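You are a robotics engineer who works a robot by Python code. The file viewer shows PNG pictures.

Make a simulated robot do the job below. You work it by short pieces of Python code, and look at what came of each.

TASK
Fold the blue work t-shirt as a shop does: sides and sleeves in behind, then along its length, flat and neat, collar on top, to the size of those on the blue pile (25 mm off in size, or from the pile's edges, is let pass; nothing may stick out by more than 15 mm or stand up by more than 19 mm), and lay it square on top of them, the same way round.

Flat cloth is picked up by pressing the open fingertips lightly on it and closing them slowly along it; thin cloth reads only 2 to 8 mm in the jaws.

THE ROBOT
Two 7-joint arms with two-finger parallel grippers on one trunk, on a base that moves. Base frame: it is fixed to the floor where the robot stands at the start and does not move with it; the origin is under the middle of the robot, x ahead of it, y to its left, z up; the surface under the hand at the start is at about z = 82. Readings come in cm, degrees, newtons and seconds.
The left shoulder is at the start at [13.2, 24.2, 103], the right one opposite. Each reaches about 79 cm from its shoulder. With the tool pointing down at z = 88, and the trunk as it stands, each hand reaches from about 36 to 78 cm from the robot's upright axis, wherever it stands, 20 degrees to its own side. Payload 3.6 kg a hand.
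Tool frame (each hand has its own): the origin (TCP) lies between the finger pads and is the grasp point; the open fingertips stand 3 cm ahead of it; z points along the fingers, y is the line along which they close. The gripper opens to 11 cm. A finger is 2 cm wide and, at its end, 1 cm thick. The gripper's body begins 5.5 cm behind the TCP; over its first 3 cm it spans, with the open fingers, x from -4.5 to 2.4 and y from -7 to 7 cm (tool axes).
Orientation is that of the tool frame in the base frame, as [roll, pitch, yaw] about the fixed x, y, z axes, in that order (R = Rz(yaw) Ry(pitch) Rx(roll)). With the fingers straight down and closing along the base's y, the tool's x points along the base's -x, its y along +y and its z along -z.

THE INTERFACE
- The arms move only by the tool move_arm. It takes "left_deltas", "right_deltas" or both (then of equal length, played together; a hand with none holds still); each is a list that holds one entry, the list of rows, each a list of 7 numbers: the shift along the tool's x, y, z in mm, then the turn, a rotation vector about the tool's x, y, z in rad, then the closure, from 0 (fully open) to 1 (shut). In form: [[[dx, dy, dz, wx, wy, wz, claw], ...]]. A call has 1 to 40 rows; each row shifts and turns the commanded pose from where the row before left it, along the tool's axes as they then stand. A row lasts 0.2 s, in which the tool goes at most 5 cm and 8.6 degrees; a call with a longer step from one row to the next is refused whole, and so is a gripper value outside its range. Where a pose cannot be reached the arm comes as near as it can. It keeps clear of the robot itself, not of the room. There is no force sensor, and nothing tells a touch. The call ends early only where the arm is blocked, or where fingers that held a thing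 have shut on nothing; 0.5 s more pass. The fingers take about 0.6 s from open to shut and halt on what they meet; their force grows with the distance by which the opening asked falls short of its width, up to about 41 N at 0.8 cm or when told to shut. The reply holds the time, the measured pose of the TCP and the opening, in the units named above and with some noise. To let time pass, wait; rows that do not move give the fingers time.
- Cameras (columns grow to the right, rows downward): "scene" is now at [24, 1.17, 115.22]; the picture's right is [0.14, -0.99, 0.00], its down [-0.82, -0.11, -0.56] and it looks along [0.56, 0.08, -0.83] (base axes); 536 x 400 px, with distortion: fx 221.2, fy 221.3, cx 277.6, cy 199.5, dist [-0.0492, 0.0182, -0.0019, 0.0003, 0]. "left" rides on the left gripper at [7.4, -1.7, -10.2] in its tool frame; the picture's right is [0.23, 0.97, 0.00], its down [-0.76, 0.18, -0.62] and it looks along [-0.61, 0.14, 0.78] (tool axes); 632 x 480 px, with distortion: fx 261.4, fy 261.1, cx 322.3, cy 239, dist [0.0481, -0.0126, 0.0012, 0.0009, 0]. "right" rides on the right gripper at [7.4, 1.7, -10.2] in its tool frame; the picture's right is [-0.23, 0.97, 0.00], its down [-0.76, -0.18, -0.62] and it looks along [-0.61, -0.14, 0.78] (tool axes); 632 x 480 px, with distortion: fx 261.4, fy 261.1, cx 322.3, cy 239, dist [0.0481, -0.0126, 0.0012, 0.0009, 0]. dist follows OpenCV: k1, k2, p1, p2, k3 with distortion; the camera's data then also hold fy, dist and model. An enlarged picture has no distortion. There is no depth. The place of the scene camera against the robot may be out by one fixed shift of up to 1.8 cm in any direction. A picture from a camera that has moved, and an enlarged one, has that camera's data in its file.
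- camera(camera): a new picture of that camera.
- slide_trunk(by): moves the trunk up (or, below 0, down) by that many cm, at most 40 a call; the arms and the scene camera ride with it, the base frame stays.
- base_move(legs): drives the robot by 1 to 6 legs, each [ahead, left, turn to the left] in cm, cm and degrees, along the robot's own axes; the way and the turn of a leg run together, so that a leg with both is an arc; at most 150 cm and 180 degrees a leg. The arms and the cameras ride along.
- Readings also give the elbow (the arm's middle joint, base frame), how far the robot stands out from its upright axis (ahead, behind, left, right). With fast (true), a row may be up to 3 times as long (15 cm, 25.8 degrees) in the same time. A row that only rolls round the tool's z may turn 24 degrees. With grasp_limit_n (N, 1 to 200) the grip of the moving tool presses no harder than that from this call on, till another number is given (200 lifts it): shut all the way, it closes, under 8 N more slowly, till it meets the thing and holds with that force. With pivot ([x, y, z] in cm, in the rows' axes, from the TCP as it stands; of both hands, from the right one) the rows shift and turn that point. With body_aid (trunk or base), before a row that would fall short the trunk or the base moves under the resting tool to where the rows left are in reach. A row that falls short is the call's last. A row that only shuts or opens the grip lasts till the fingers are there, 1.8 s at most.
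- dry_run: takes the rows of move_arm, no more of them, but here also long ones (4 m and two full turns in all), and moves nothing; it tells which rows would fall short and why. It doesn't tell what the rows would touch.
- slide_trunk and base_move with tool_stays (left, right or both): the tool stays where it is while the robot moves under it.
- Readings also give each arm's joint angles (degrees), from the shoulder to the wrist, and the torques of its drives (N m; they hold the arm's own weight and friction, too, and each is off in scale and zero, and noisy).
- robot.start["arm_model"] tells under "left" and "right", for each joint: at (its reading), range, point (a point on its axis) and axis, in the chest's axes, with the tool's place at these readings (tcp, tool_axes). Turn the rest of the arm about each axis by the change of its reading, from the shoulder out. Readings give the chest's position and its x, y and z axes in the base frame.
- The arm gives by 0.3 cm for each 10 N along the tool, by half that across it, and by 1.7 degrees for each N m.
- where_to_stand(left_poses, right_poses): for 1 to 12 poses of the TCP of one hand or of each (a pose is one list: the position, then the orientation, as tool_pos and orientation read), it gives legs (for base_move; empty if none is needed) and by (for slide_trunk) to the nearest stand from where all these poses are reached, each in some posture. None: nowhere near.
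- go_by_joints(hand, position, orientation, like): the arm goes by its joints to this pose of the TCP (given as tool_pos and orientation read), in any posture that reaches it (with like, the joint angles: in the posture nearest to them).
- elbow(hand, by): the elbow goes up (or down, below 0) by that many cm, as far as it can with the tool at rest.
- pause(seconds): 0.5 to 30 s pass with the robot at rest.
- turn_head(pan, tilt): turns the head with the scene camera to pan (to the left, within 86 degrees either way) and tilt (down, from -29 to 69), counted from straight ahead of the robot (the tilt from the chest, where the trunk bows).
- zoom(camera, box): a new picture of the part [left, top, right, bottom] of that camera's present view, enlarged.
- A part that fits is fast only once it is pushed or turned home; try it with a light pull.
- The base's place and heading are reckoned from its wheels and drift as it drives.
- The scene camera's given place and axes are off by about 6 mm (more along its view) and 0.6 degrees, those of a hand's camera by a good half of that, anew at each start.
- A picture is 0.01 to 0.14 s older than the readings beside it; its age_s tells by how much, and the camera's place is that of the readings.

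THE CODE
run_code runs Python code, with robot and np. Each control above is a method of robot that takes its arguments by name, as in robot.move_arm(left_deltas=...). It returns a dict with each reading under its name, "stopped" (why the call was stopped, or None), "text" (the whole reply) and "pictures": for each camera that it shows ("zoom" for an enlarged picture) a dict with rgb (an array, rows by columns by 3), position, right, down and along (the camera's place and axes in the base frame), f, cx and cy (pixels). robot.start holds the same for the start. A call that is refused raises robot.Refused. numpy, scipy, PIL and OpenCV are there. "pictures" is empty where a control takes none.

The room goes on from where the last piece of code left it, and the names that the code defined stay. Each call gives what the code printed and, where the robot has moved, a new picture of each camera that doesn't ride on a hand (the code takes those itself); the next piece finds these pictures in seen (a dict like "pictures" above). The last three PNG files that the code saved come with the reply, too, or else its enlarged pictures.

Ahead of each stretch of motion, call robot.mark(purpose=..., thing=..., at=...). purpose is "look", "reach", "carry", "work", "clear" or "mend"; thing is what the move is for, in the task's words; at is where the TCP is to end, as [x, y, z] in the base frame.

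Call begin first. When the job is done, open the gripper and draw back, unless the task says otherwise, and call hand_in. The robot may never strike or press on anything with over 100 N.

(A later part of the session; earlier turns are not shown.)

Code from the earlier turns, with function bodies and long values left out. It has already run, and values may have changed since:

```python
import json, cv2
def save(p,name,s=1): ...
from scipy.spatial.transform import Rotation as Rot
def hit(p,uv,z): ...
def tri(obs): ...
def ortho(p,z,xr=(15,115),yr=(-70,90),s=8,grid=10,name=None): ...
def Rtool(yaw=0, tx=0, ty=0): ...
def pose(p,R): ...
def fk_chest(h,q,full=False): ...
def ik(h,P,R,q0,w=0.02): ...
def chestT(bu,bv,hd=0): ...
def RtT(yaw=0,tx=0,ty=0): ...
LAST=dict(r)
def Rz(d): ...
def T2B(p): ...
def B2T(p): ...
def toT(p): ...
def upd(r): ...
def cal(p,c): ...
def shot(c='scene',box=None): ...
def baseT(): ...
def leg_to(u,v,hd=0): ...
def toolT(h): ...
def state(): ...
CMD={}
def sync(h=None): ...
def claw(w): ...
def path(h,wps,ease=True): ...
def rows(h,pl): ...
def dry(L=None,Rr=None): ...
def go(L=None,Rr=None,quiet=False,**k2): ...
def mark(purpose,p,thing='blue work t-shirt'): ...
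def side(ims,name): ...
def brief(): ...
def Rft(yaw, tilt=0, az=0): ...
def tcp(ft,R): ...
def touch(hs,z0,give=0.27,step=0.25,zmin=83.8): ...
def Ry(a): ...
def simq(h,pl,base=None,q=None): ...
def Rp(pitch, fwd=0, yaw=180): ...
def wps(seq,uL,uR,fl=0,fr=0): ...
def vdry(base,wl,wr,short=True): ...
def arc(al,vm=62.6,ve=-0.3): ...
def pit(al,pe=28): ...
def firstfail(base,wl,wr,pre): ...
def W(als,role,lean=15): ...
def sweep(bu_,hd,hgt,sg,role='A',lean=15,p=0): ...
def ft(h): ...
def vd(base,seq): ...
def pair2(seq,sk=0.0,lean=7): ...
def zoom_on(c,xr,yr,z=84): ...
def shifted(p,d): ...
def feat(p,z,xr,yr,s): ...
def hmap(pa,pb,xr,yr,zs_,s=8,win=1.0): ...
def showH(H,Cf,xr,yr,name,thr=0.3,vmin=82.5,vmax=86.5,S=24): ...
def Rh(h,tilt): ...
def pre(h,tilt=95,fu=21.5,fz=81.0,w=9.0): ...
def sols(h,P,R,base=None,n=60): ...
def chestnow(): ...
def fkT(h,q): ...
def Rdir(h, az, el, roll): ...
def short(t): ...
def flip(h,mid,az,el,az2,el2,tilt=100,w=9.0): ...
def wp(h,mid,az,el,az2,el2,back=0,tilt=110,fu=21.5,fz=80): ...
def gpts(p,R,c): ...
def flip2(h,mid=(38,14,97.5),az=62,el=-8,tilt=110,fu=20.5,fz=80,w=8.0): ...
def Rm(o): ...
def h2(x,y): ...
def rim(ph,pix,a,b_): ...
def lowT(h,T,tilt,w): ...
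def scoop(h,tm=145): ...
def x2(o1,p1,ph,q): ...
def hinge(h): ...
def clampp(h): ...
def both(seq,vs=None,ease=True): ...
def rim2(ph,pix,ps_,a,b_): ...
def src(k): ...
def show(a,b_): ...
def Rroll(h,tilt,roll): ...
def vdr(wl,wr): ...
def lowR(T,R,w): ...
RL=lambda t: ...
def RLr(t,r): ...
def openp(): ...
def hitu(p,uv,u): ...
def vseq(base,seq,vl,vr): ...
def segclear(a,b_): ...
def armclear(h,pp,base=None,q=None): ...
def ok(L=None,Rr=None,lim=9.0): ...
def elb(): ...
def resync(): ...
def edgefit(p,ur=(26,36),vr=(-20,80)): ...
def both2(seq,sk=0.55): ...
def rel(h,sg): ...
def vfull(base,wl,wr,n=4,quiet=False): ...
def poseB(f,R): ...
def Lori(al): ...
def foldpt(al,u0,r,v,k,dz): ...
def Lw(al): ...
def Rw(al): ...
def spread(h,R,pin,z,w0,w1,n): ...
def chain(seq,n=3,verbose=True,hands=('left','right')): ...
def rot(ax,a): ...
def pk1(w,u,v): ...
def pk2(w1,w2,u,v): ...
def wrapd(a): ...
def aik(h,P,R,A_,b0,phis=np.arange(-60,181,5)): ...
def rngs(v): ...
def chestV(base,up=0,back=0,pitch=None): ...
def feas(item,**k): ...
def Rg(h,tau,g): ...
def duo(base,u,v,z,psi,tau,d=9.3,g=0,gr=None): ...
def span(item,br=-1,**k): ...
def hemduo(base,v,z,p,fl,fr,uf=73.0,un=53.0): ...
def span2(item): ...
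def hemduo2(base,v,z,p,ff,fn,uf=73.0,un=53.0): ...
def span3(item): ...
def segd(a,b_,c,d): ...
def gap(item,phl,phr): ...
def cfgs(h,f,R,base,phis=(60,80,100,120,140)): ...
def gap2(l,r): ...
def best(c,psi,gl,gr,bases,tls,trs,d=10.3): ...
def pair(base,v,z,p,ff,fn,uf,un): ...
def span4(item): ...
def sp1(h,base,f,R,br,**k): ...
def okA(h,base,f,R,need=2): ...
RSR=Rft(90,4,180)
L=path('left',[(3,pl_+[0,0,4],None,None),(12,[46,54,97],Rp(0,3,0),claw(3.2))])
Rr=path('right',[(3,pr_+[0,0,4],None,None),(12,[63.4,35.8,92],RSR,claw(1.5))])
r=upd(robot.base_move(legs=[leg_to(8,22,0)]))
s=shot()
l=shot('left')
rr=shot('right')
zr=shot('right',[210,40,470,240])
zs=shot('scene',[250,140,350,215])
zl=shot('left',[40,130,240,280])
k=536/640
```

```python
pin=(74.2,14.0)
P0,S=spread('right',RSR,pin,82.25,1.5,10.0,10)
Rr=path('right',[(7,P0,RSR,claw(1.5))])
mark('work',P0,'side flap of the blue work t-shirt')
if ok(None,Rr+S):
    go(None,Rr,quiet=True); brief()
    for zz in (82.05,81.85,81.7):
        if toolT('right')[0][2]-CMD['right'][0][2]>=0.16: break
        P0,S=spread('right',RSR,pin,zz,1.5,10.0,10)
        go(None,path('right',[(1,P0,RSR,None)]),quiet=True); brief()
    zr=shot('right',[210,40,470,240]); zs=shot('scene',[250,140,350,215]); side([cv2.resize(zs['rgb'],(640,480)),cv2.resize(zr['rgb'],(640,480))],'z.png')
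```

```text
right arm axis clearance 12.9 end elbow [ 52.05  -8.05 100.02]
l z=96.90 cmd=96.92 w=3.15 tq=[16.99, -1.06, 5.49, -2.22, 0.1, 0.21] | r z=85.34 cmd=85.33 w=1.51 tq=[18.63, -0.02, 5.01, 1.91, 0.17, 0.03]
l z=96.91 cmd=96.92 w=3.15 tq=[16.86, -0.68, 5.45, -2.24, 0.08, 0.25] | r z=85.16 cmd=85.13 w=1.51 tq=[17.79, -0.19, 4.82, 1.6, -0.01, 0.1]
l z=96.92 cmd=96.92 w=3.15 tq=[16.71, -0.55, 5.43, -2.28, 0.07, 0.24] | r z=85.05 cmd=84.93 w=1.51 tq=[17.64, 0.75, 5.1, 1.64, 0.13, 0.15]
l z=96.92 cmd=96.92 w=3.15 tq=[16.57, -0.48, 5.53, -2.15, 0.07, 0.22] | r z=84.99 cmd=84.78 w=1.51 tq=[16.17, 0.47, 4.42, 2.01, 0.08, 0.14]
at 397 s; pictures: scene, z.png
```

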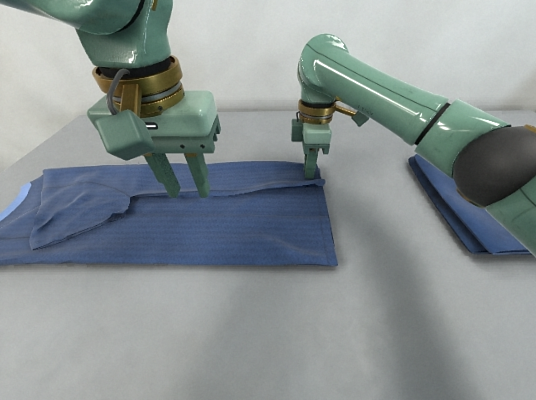

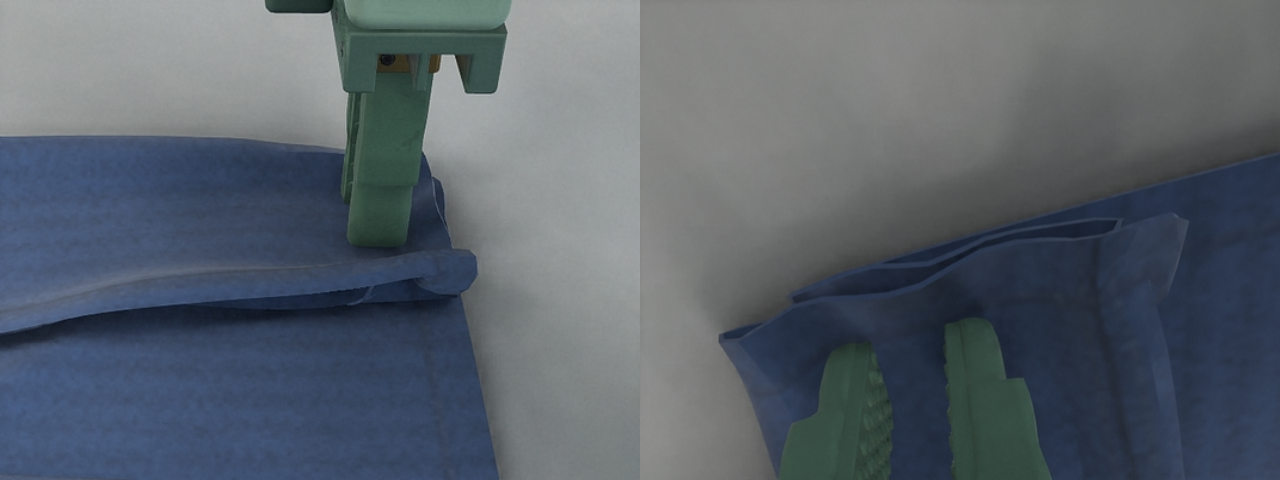

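```python
assert ok(None,S)
mark('work',S[-1][0],'side flap of the blue work t-shirt')
go(None,S,quiet=True); brief()
zr=shot('right',[190,20,510,260]); zs=shot('scene',[250,140,350,215]); side([cv2.resize(zs['rgb'],(640,480)),cv2.resize(zr['rgb'],(640,480))],'z.png')
```

```text
right arm axis clearance 12.6 end elbow [51.95 -8.01 99.73]
l z=96.92 cmd=96.92 w=3.15 tq=[17.07, -0.68, 5.49, -2.21, 0.09, 0.22] | r z=85.23 cmd=85.08 w=10.06 tq=[14.88, 0.2, 5.16, 1.3, 0.41, 0.01]
at 400 s; pictures: scene, z.png
```

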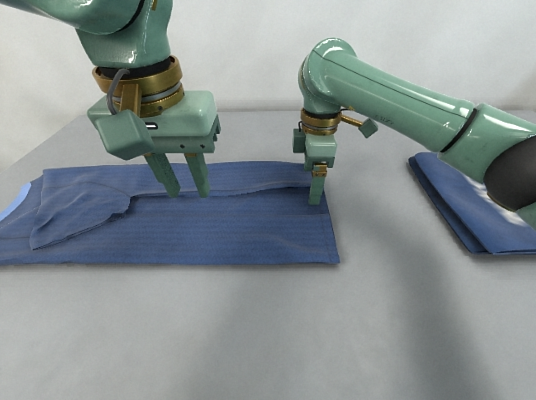

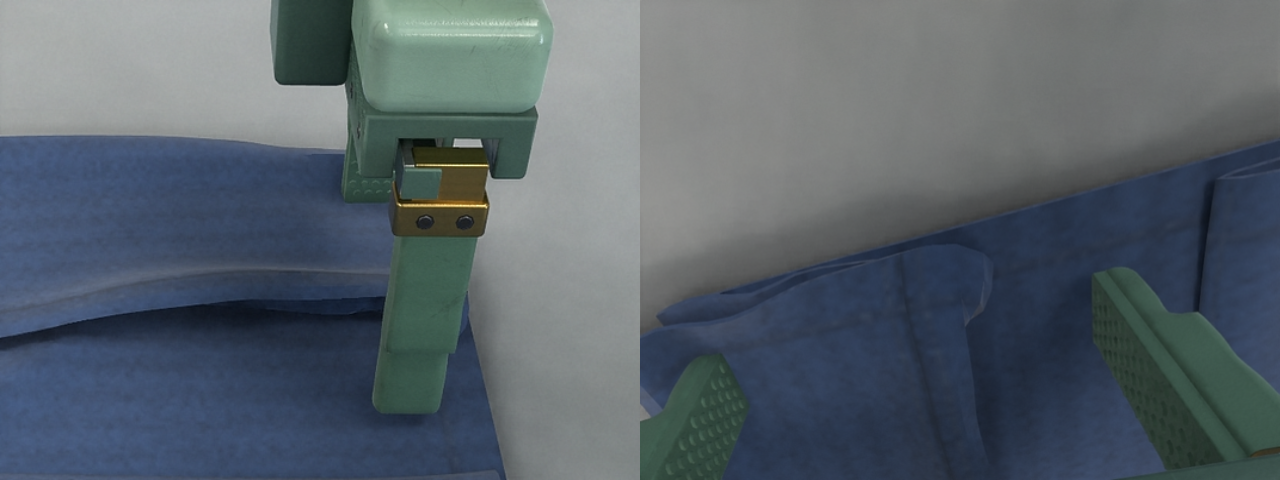

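```python
RN=Rp(-5,2,0); RF=Rp(-5,2,180)
pr_=CMD['right'][0]
Rr=path('right',[(3,pr_+[0,0,3.5],None,None),(9,[72.3,12.3,90.5],Rft(160,2,0),claw(4)),(4,tcp([72.8,12.0,84.6],RF),RF,claw(3.0))])
L=path('left',[(10,[53.3,15,92],RN,claw(3.0)),(6,tcp([53.0,12.0,85.0],RN),RN,claw(3.0))])
mark('reach',[53,12,85],'hem of the blue work t-shirt')
if ok(L,Rr):
    go(L,Rr,quiet=True); brief(); elb()
    l=shot('left',[160,40,480,280]); rr=shot('right',[160,40,480,280]); side([l['rgb'],rr['rgb']],'h.png')
    zs=shot('scene',[250,140,400,290])
    side([ortho(l,82.4,xr=(46,64),yr=(4,22),s=30,grid=1),ortho(rr,82.1,xr=(62,80),yr=(4,22),s=30,grid=1)],'o0.png')
```

```text
left arm axis clearance 23.1 end elbow [ 47.64  36.81 117.01]
right arm axis clearance 8.5 end elbow [51.18 -5.81 94.23]
  TOO NEAR [13.6 14.5 15.  14.9 14.7 14.5 14.2 13.9 13.5 13.1 12.7 12.2 11.5 10.5  9.5  8.5]
at 400 s; pictures: scene
```

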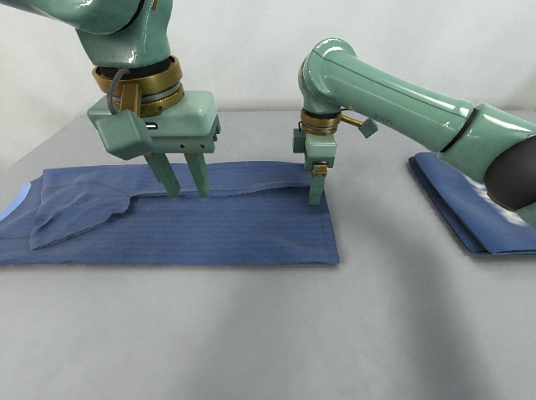

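```python
mark('reach',[72.8,12,85],'hem of the blue work t-shirt')
go(None,Rr[:3],quiet=True)
r=upd(robot.elbow(hand='right',by=16)); print(r['stopped']); elb()
Rr=path('right',[(10,[72.3,12.3,90.5],Rft(160,2,0),claw(4)),(4,tcp([72.8,12.0,84.6],RF),RF,claw(3.0))])
L=path('left',[(9,[53.3,15,92],RN,claw(3.0)),(5,tcp([53.0,12.0,85.0],RN),RN,claw(3.0))])
if ok(L,Rr):
    go(L,Rr,quiet=True); brief(); elb()
    l=shot('left',[160,40,480,280]); rr=shot('right',[160,40,480,280]); side([l['rgb'],rr['rgb']],'h.png')
    side([ortho(l,82.4,xr=(46,64),yr=(4,22),s=30,grid=1),ortho(rr,82.1,xr=(62,80),yr=(4,22),s=30,grid=1)],'o0.png')
```

```text
None
elbows [ 42.95  60.18 120.5 ] [ 49.3   -3.63 117.2 ] [149.6, 31.8, -113.2, 114.6, 146.7, -91.7, 99.9] [139.3, 6.2, -135.2, 73.4, 161.9, -81.9, -23.3]
left arm axis clearance 23.0 end elbow [ 47.7   36.83 117.  ]
right arm axis clearance 22.2 end elbow [ 50.98  -9.36 110.61]
l z=87.97 cmd=87.99 w=3.15 tq=[17.86, 6.62, 5.29, -2.03, 0.07, 0.14] | r z=87.58 cmd=87.59 w=2.94 tq=[17.56, 0.26, 6.44, -0.91, 0.04, 0.2]
elbows [ 48.19  37.25 116.21] [ 51.37 -10.41 107.01] [136.3, -11.4, -110.3, 86.9, 144.4, -87.3, 113.2] [116.7, 20.3, -97.5, 71.5, 131.1, -99.6, -98.5]
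at 406 s; pictures: scene, h.png, o0.png
```

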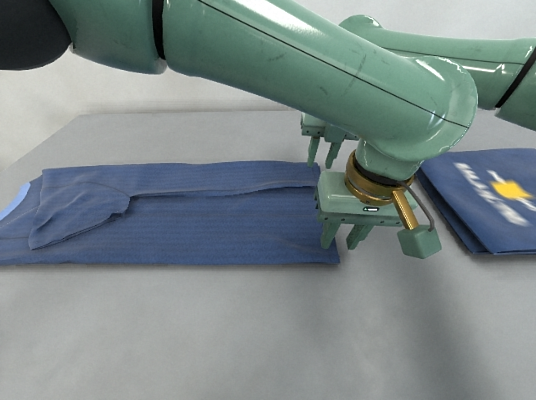

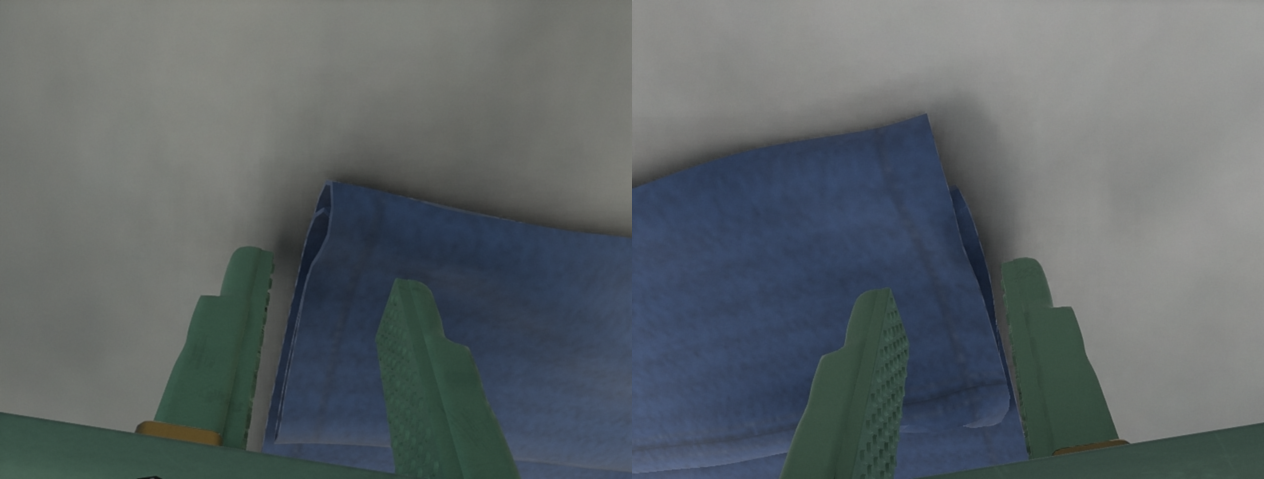

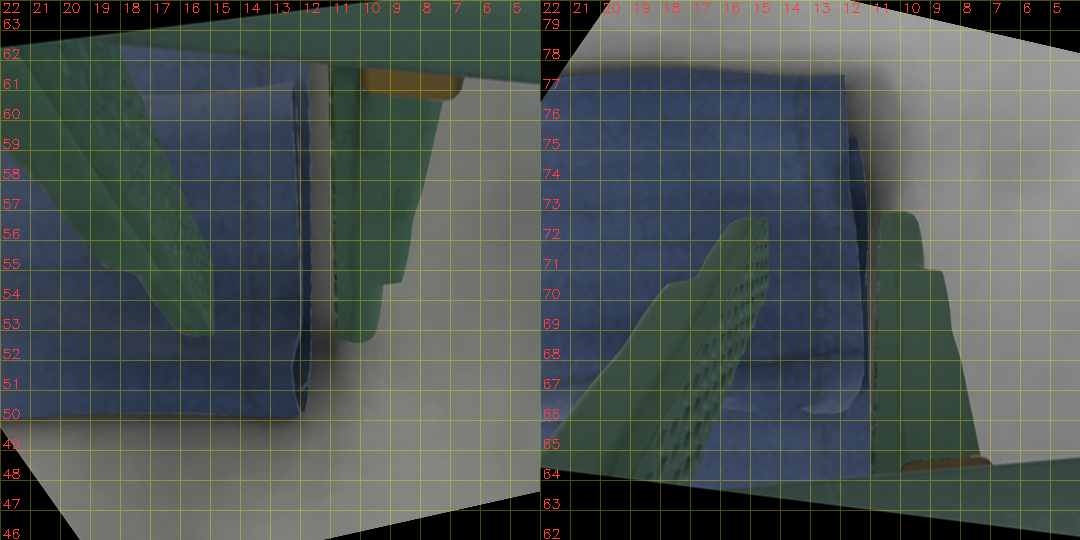

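```python
pL=tcp([53.4,12.55,82.5],RN); pR=tcp([73.2,12.1,82],RF)
touch({'left':(pL[0],pL[1]),'right':(pR[0],pR[1])},{'left':85.45,'right':84.85},give=0.25,step=0.2)
print(ft('left'),ft('right'))
for h in ('left','right'): print(h,np.degrees(Rot.from_matrix(toolT(h)[1]@CMD[h][1].T).as_rotvec()))
l=shot('left',[200,80,440,260]); rr=shot('right',[200,80,440,260]); side([l['rgb'],rr['rgb']],'h.png')
```

```text
l z=85.52 cmd=85.45 w=3.15 tq=[16.79, 5.61, 4.9, -1.57, 0.08, 0.31] | r z=84.90 cmd=84.85 w=2.94 tq=[16.73, -0.01, 6.31, -0.44, -0.03, 0.24]
l z=85.44 cmd=85.25 w=3.15 tq=[16.44, 4.49, 4.18, -1.58, 0.06, 0.17] | r z=84.77 cmd=84.65 w=2.94 tq=[16.6, 0.6, 5.96, -0.42, -0.06, 0.17]
l z=85.44 cmd=85.05 w=3.15 tq=[13.34, 2.49, 3.64, -0.8, 0.27, 0.46] | r z=84.69 cmd=84.45 w=2.94 tq=[14.85, -0.55, 4.89, -0.52, -0.12, 0.23]
l z=85.44 cmd=85.05 w=3.15 tq=[13.47, 2.17, 3.85, -0.74, 0.34, 0.48] | r z=84.68 cmd=84.25 w=2.94 tq=[12.17, -0.13, 2.97, -0.44, -0.17, 0.12]
[53.4  12.55 82.06] [73.2  12.1  81.26]
left [ 0.1  -0.01  0.28]
right [ 0.3  -0.31 -0.21]
at 409 s; pictures: scene, h.png
```

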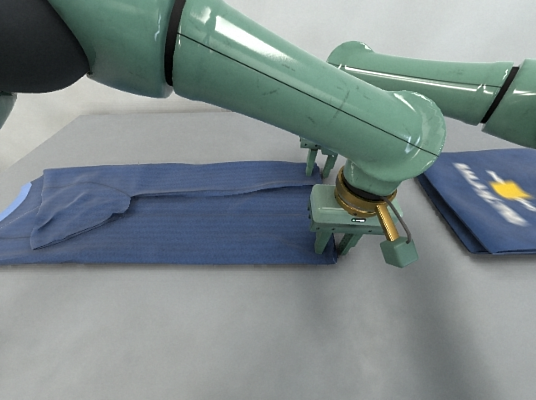

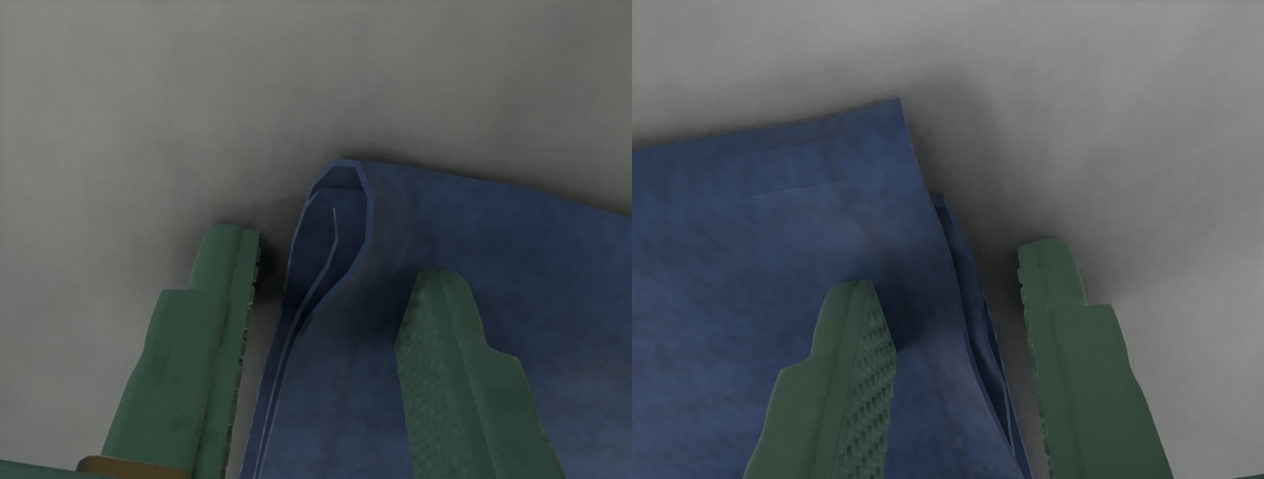

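```python
RN2=Rp(-9,2,0); RF2=Rp(-9,2,180)
L=path('left',[(7,tcp(ft('left')+[0,1.2,0.1],RN2),RN2,claw(0.6))],ease=False); Rr=path('right',[(7,tcp(ft('right')+[0,1.15,0.13],RF2),RF2,claw(0.6))],ease=False)
L.append((L[-1][0],L[-1][1],1.0)); Rr.append((Rr[-1][0],Rr[-1][1],1.0))
mark('work',L[-1][0],'hem of the blue work t-shirt')
assert ok(L,Rr); go(L,Rr,quiet=True); brief(); print(ft('left'),ft('right'))
l=shot('left',[200,80,440,260]); rr=shot('right',[200,80,440,260]); side([l['rgb'],rr['rgb']],'h.png')
```

```text
left arm axis clearance 21.9 end elbow [ 48.57  36.77 114.88]
right arm axis clearance 17.2 end elbow [ 51.54 -10.16 104.81]
STOPPED stopped in row 7 (left hand): the held thing left the tool; the commanded pose is now the measured one
l z=85.56 cmd=85.56 w=0.57 tq=[16.74, 4.69, 4.63, -1.5, 0.06, 0.18] | r z=84.83 cmd=84.83 w=0.65 tq=[15.98, -0.01, 5.63, 0.21, 0.08, 0.26]
[53.37 13.7  82.6 ] [73.16 13.22 81.87]
at 411 s; pictures: scene, h.png
```

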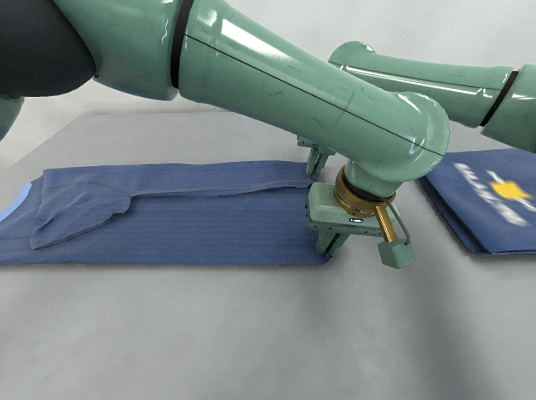

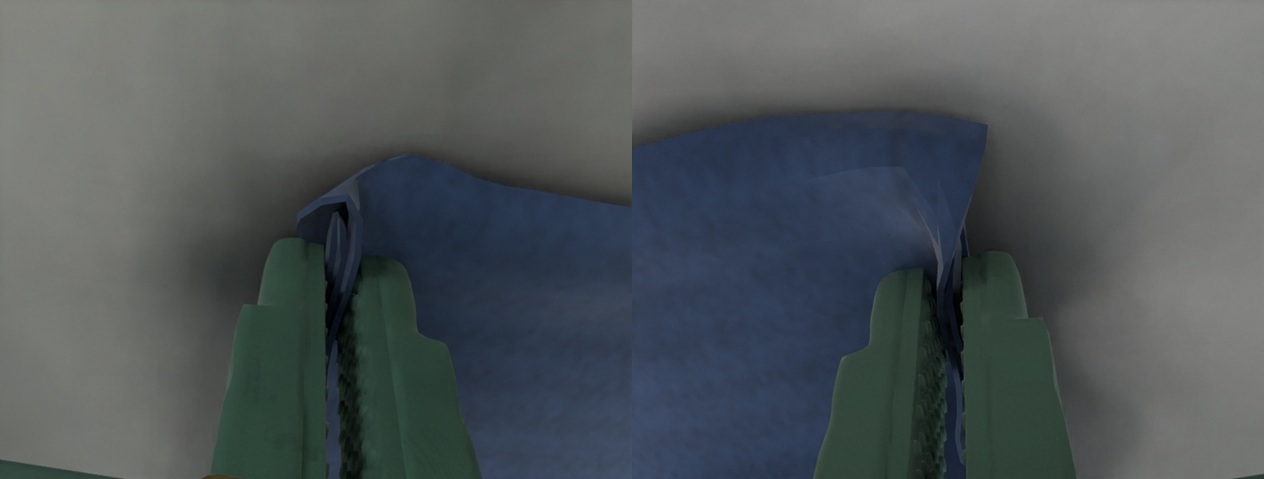

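```python
L=[(CMD['left'][0],CMD['left'][1],1.0)]; Rr=[(CMD['right'][0],CMD['right'][1],1.0)]
go(L,Rr,quiet=True); brief()
l=shot('left',[250,120,410,240]); rr=shot('right',[250,120,410,240]); side([l['rgb'],rr['rgb']],'h.png')
zs=shot('scene',[280,140,380,290]); save(zs,'s.png',1)
```

```text
l z=85.55 cmd=85.56 w=0.34 tq=[16.45, 4.34, 4.71, -1.44, 0.09, 0.32] | r z=84.81 cmd=84.83 w=0.65 tq=[16.13, 0.28, 5.2, 0.16, 0.13, 0.32]
at 417 s; pictures: scene, h.png, s.png
```

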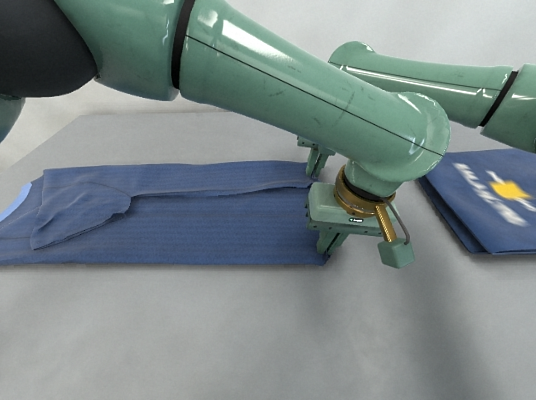

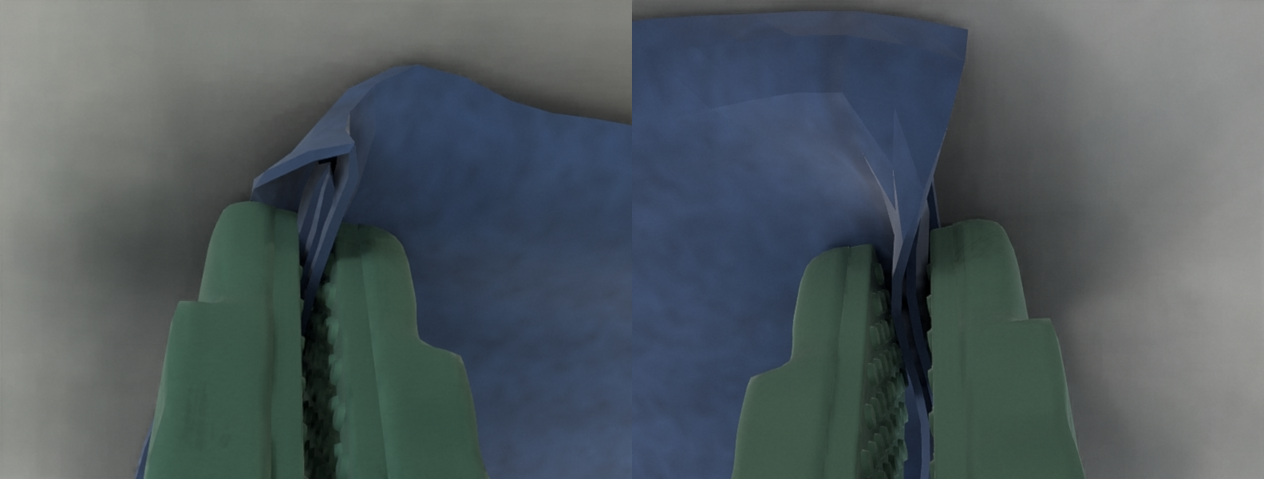

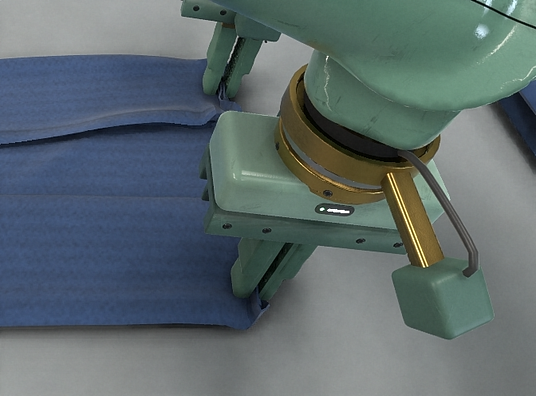

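```python
fL0,fR0=ft('left').copy(),ft('right').copy(); print(fL0,fR0)
def two(wps):
    "wps: (n, dv, z, pitch, leanfar, leannear[, duL, duR]); v measured from each hand's pinch place"
    Lw=[];Rw=[]
    for w in wps:
        n,dv,z,p,ff,fn=w[:6]; dl,dr=(w[6:8] if len(w)>6 else (0,0))
        Ra=Rp(p,fn,0); Rb=Rp(p,ff,180)
        Lw.append((n,tcp([fL0[0]+dl,fL0[1]+dv,z+0.3],Ra),Ra,None)); Rw.append((n,tcp([fR0[0]+dr,fR0[1]+dv,z-0.3],Rb),Rb,None))
    return path('left',Lw),path('right',Rw)
L,Rr=two([(3,1.0,85,-9,4,4),(4,5,91,-8,10,8)])
mark('work',[63,77,86],'hem of the blue work t-shirt')
assert ok(L,Rr); go(L,Rr,quiet=True); brief()
l=shot('left'); rr=shot('right'); side([l['rgb'],rr['rgb']],'h.png')
zs=shot('scene',[220,130,400,290]); save(zs,'s.png',2)
```

```text
[53.37 13.7  82.6 ] [73.16 13.22 81.87]
left arm axis clearance 23.0 end elbow [ 46.53  43.12 121.2 ]
right arm axis clearance 17.9 end elbow [ 51.34  -7.4  110.43]
l z=94.13 cmd=94.24 w=0.32 tq=[17.32, 5.32, 4.94, -2.55, 0.09, 0.04] | r z=93.46 cmd=93.63 w=0.29 tq=[17.25, 1.68, 6.88, -0.75, -0.12, 0.4]
at 419 s; pictures: scene, h.png, s.png
```

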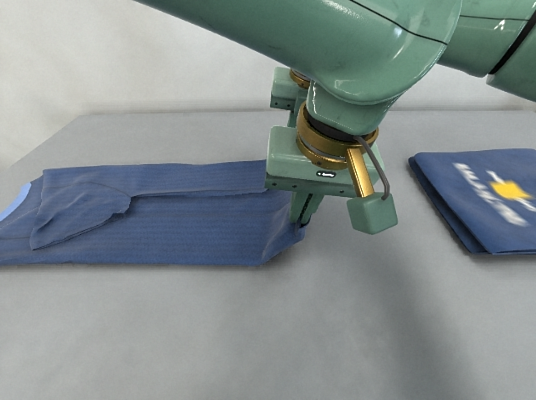

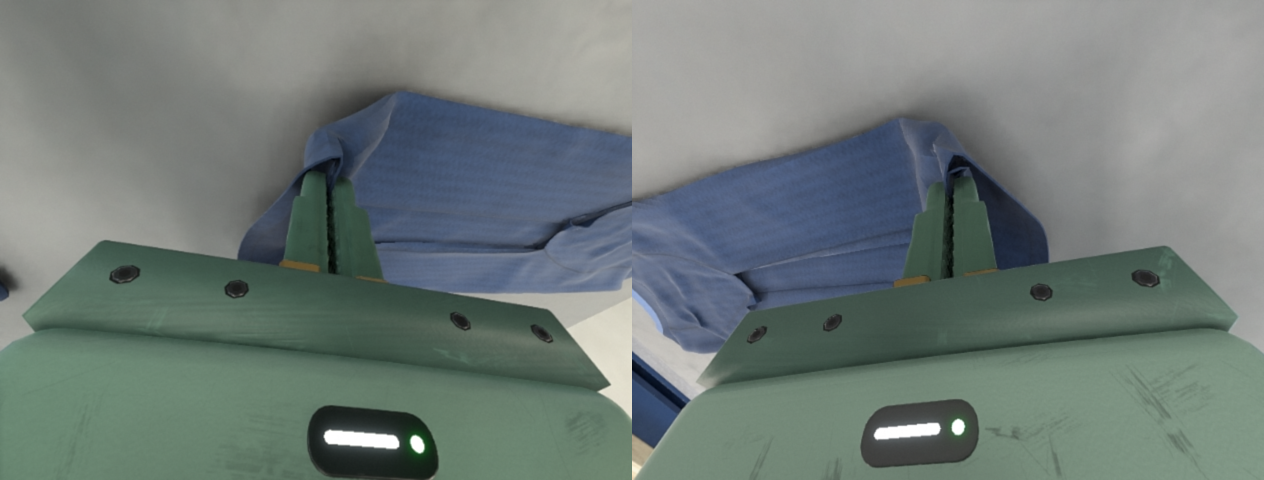

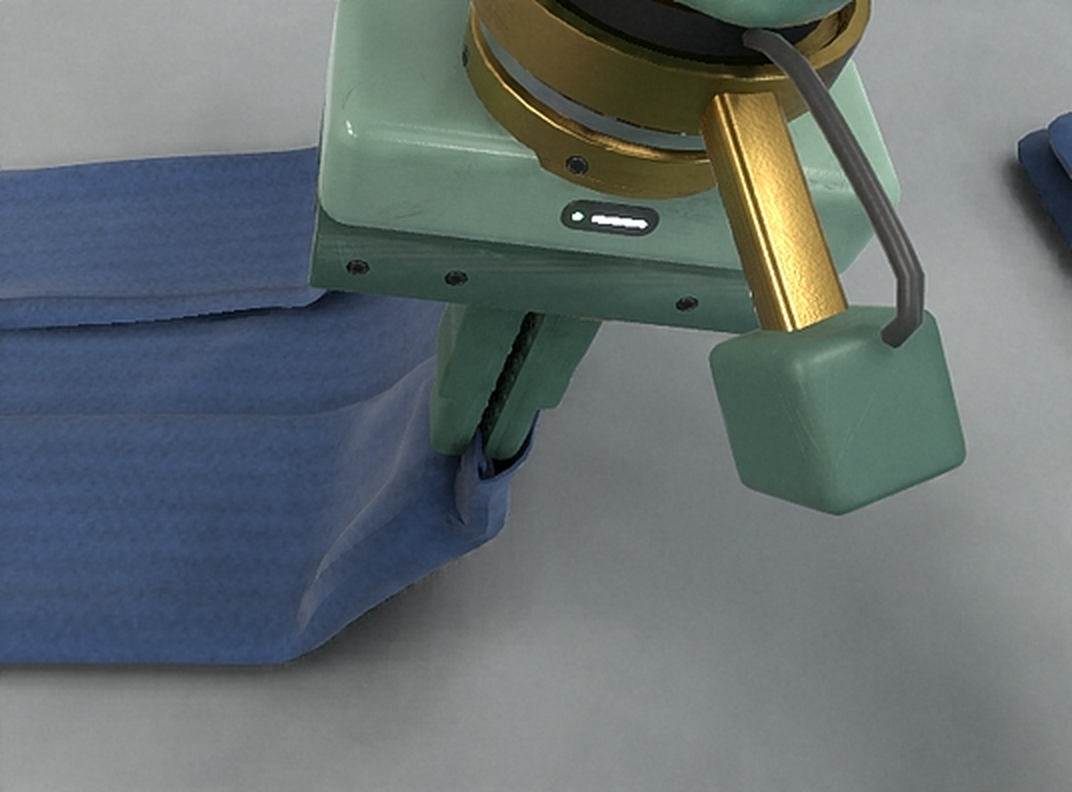

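```python
l=shot('left',[220,80,460,280]); rr=shot('right',[200,90,440,290]); side([l['rgb'],rr['rgb']],'h.png')
l2=shot('left',[270,110,390,210]); rr2=shot('right',[260,110,380,210]); side([l2['rgb'],rr2['rgb']],'h2.png')
```

```text
at 419 s; pictures: h.png, h2.png
```

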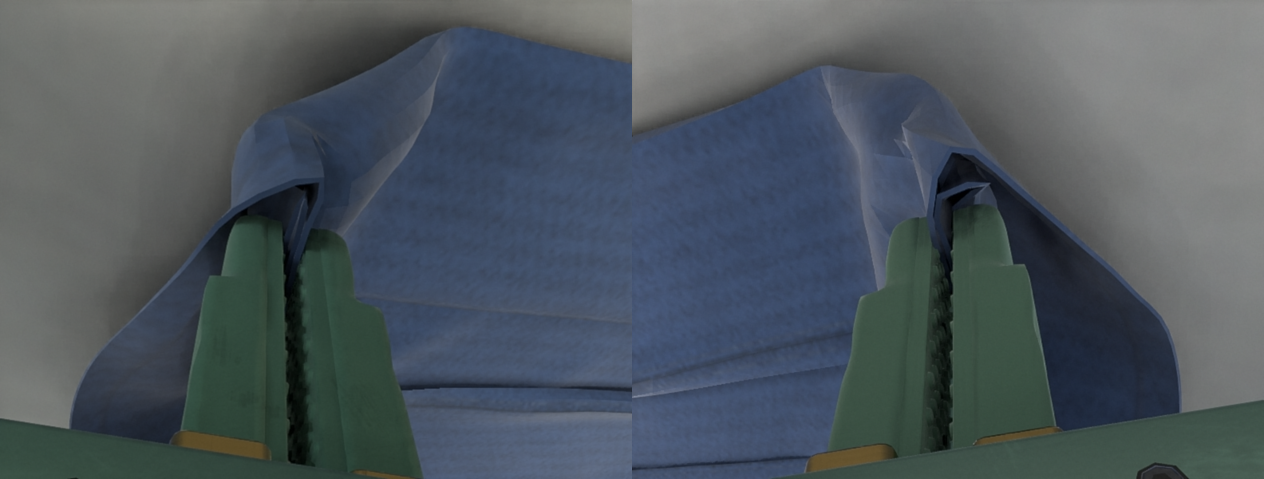

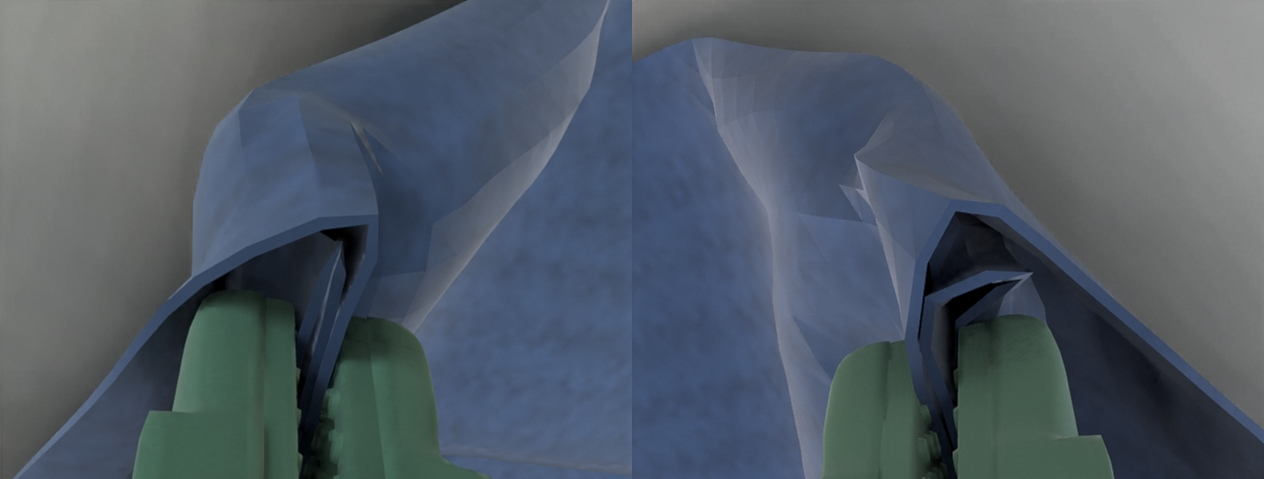

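```python
L,Rr=two([(4,1.0,86,-9,4,4),(3,-0.6,82.75,-7,2,2)])
mark('mend',[63,13,86],'hem of the blue work t-shirt')
assert ok(L,Rr); go(L,Rr,quiet=True); brief()
l=shot('left',[200,80,440,260]); rr=shot('right',[200,80,440,260]); side([l['rgb'],rr['rgb']],'h.png')
```

```text
left arm axis clearance 22.9 end elbow [ 48.95  37.37 114.76]
right arm axis clearance 17.7 end elbow [ 51.61 -10.19 105.31]
l z=85.96 cmd=86.03 w=0.32 tq=[17.13, 4.65, 4.98, -2.01, 0.04, 0.3] | r z=85.34 cmd=85.43 w=0.32 tq=[16.23, 0.26, 4.72, -0.3, -0.14, 0.07]
at 420 s; pictures: scene, h.png
```

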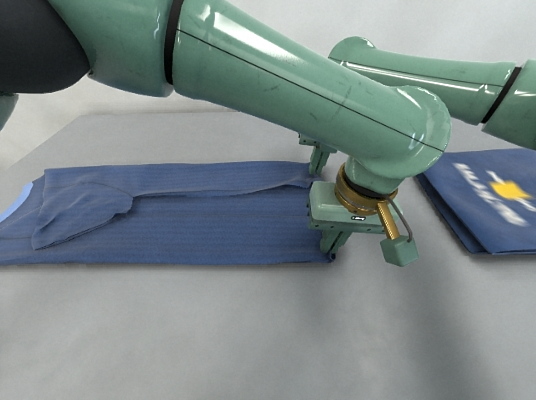

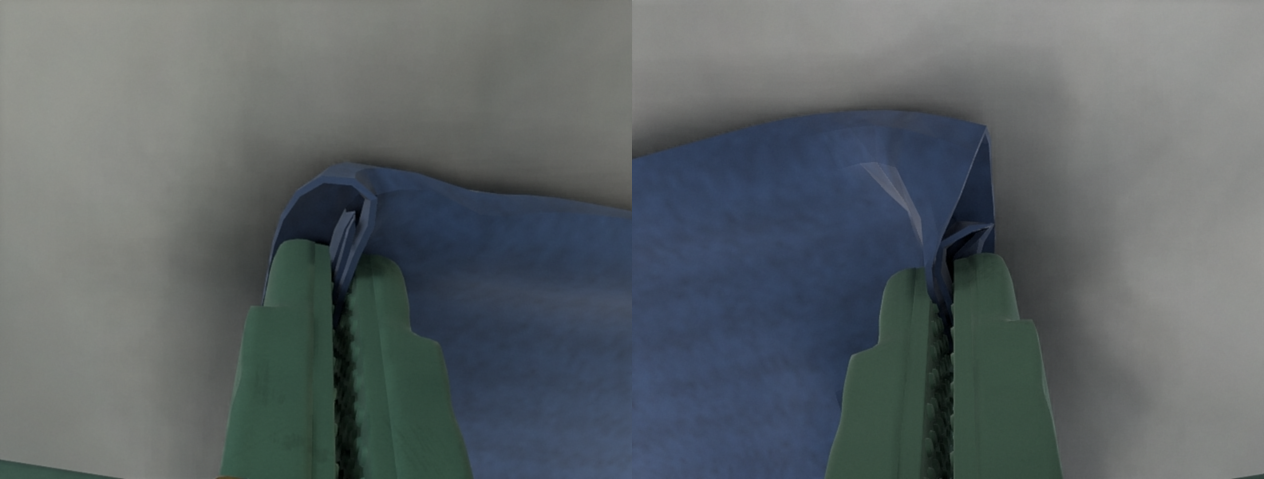

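```python
RN=Rp(-3,2,0); RF=Rp(-3,2,180)
L=path('left',[(4,tcp([53.3,14.54,83.3],RN),RN,claw(3.0))],ease=False); Rr=path('right',[(4,tcp([73.3,14.06,82.7],RF),RF,claw(3.0))],ease=False)
assert ok(L,Rr); go(L,Rr,quiet=True); brief()
l=shot('left',[200,80,440,260]); rr=shot('right',[200,80,440,260]); side([l['rgb'],rr['rgb']],'h.png')
```

```text
left arm axis clearance 23.0 end elbow [ 49.54  40.43 115.1 ]
right arm axis clearance 18.0 end elbow [ 52.07  -7.52 106.1 ]
l z=86.10 cmd=86.29 w=2.96 tq=[18.11, 3.84, 5.64, -1.93, 0.14, 0.09] | r z=85.50 cmd=85.69 w=3.02 tq=[18.59, 1.04, 6.25, 0.05, 0.0, 0.31]
at 422 s; pictures: scene, h.png
```

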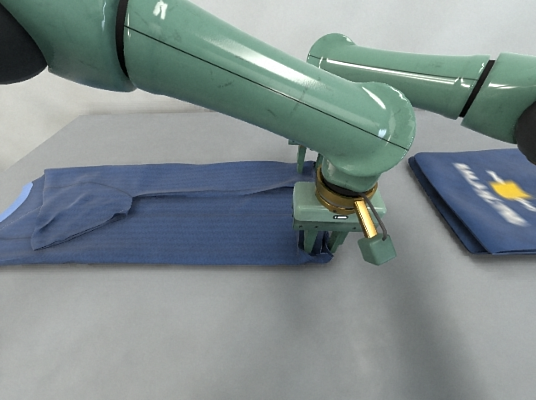

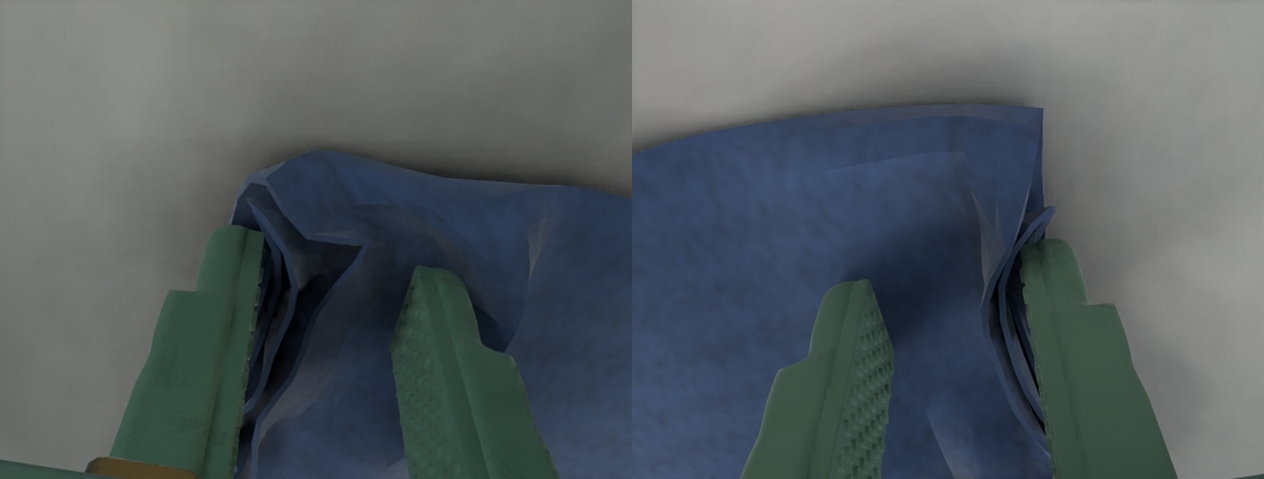

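```python
RN=Rp(-4,2,0); RF=Rp(-4,2,180)
pL=tcp([53.3,15.0,82.6],RN); pR=tcp([73.3,14.6,82],RF)
L=path('left',[(2,[pL[0],pL[1],86.1],RN,None)]); Rr=path('right',[(2,[pR[0],pR[1],85.5],RF,None)])
go(L,Rr,quiet=True)
touch({'left':(pL[0],pL[1]),'right':(pR[0],pR[1])},{'left':85.3,'right':84.6},give=0.27,step=0.15)
print(ft('left'),ft('right'))
for h in ('left','right'): print(h,np.degrees(Rot.from_matrix(toolT(h)[1]@CMD[h][1].T).as_rotvec()))
l=shot('left',[200,80,440,260]); rr=shot('right',[200,80,440,260]); side([l['rgb'],rr['rgb']],'h.png')
zs=shot('scene',[290,225,360,280]); save(zs,'s.png',1)
```

```text
l z=85.49 cmd=85.30 w=2.96 tq=[15.03, 2.97, 4.15, -0.4, 0.35, 0.42] | r z=84.82 cmd=84.60 w=3.02 tq=[14.26, 0.83, 3.95, 0.16, 0.16, 0.25]
l z=85.49 cmd=85.15 w=2.96 tq=[13.14, 1.72, 3.51, -0.76, 0.21, 0.52] | r z=84.81 cmd=84.45 w=3.02 tq=[11.84, 0.18, 3.03, -0.44, 0.16, 0.22]
[53.3  15.   82.16] [73.3  14.6  81.46]
left [-0.2  -0.2   0.03]
right [-0.2  -0.3  -0.07]
at 425 s; pictures: scene, h.png, s.png
```

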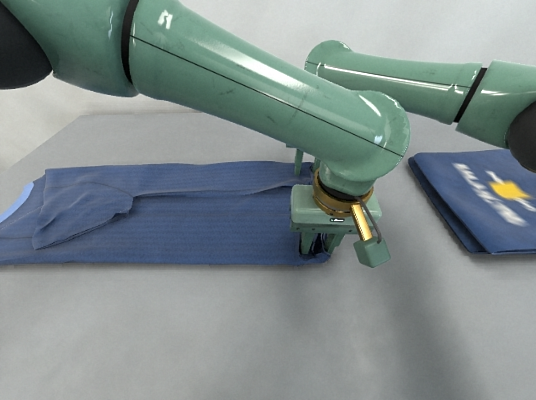

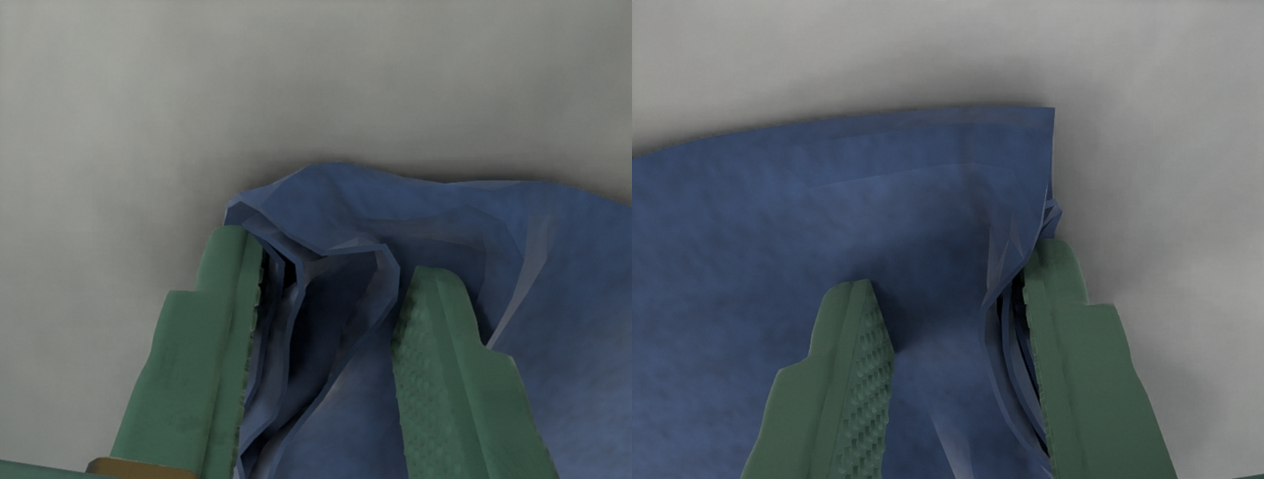

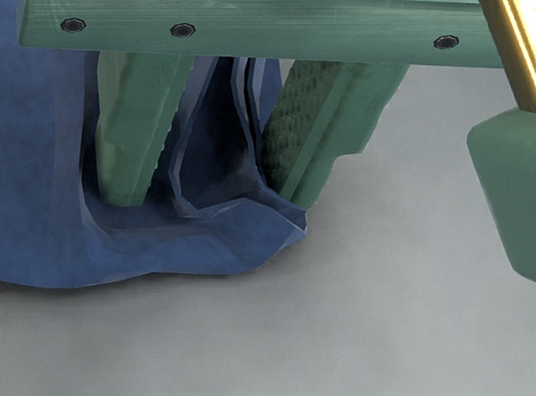

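```python
RN2=Rp(-8,2,0); RF2=Rp(-8,2,180)
L=path('left',[(8,tcp(ft('left')+[0,1.1,0.05],RN2),RN2,claw(0.8))],ease=False); Rr=path('right',[(8,tcp(ft('right')+[0,1.1,0.05],RF2),RF2,claw(0.8))],ease=False)
L.append((L[-1][0],L[-1][1],1.0)); Rr.append((Rr[-1][0],Rr[-1][1],1.0))
mark('work',L[-1][0],'hem of the blue work t-shirt')
assert ok(L,Rr); go(L,Rr,quiet=True); brief(); print(ft('left'),ft('right'))
l=shot('left',[230,100,430,250]); rr=shot('right',[220,100,420,250]); side([l['rgb'],rr['rgb']],'h.png')
zs=shot('scene',[290,225,360,280]); save(zs,'s.png',1)
```

```text
left arm axis clearance 22.0 end elbow [ 49.27  39.6  115.02]
right arm axis clearance 17.4 end elbow [ 52.    -7.72 104.64]
l z=85.52 cmd=85.18 w=0.86 tq=[14.06, 3.59, 2.72, -0.55, 0.13, 0.03] | r z=84.75 cmd=84.48 w=0.71 tq=[13.43, -0.68, 3.77, 0.42, 0.18, 0.4]
[53.3  16.1  82.21] [73.3  15.7  81.51]
at 431 s; pictures: scene, h.png, s.png
```

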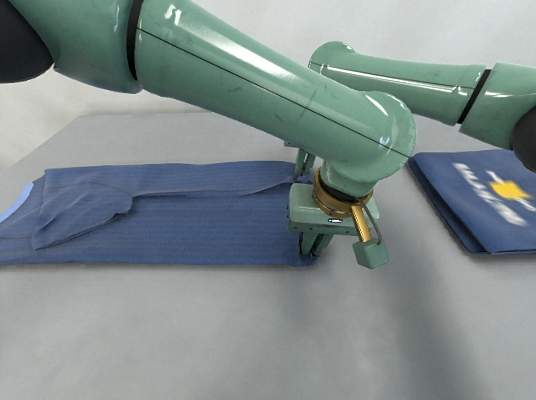

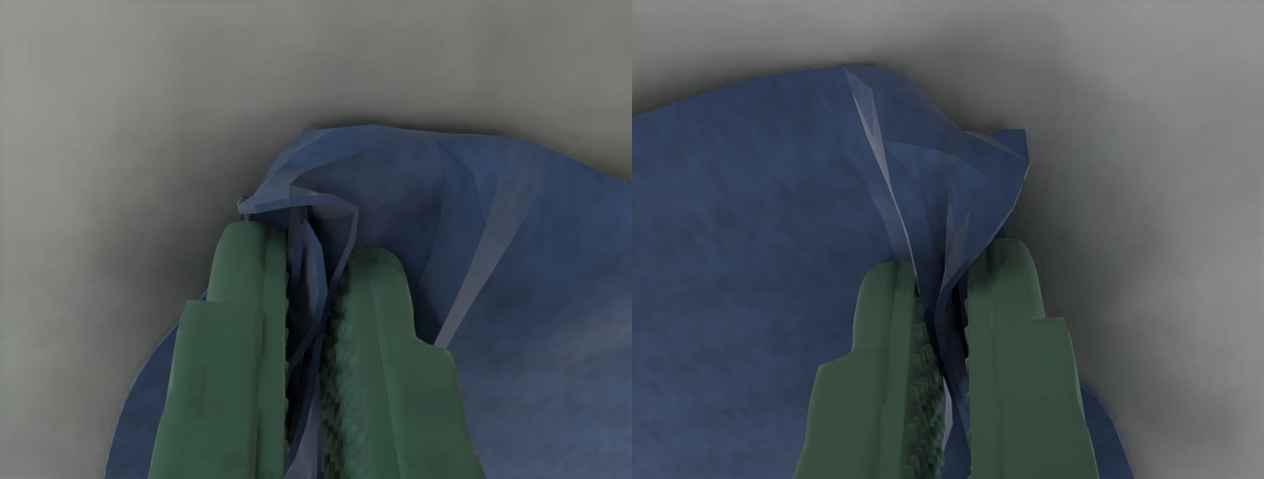

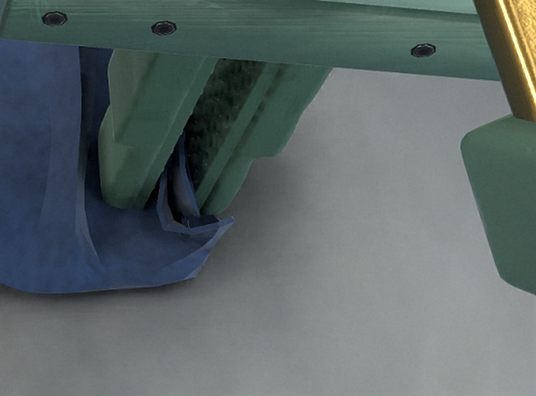

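```python
fL0,fR0=ft('left').copy(),ft('right').copy()
L,Rr=two([(2,0,82.28,-8,2,2),(2,0,82.36,-8,2,2),(3,0.8,85,-9,4,4),(4,4.5,91,-8,10,8)])
mark('work',[63,77,86],'hem of the blue work t-shirt')
assert ok(L,Rr); go(L,Rr,quiet=True); brief()
l=shot('left',[220,80,460,280]); rr=shot('right',[200,90,440,290]); side([l['rgb'],rr['rgb']],'h.png')
zs=shot('scene',[220,130,400,290]); save(zs,'s.png',2)
```

```text
left arm axis clearance 22.2 end elbow [ 46.3   44.88 121.6 ]
right arm axis clearance 17.9 end elbow [ 51.52  -5.45 110.43]
l z=94.09 cmd=94.24 w=0.42 tq=[17.82, 4.72, 5.19, -2.57, 0.1, 0.05] | r z=93.45 cmd=93.63 w=0.67 tq=[17.15, 1.15, 6.58, -0.68, -0.13, 0.38]
at 434 s; pictures: scene, h.png, s.png
```

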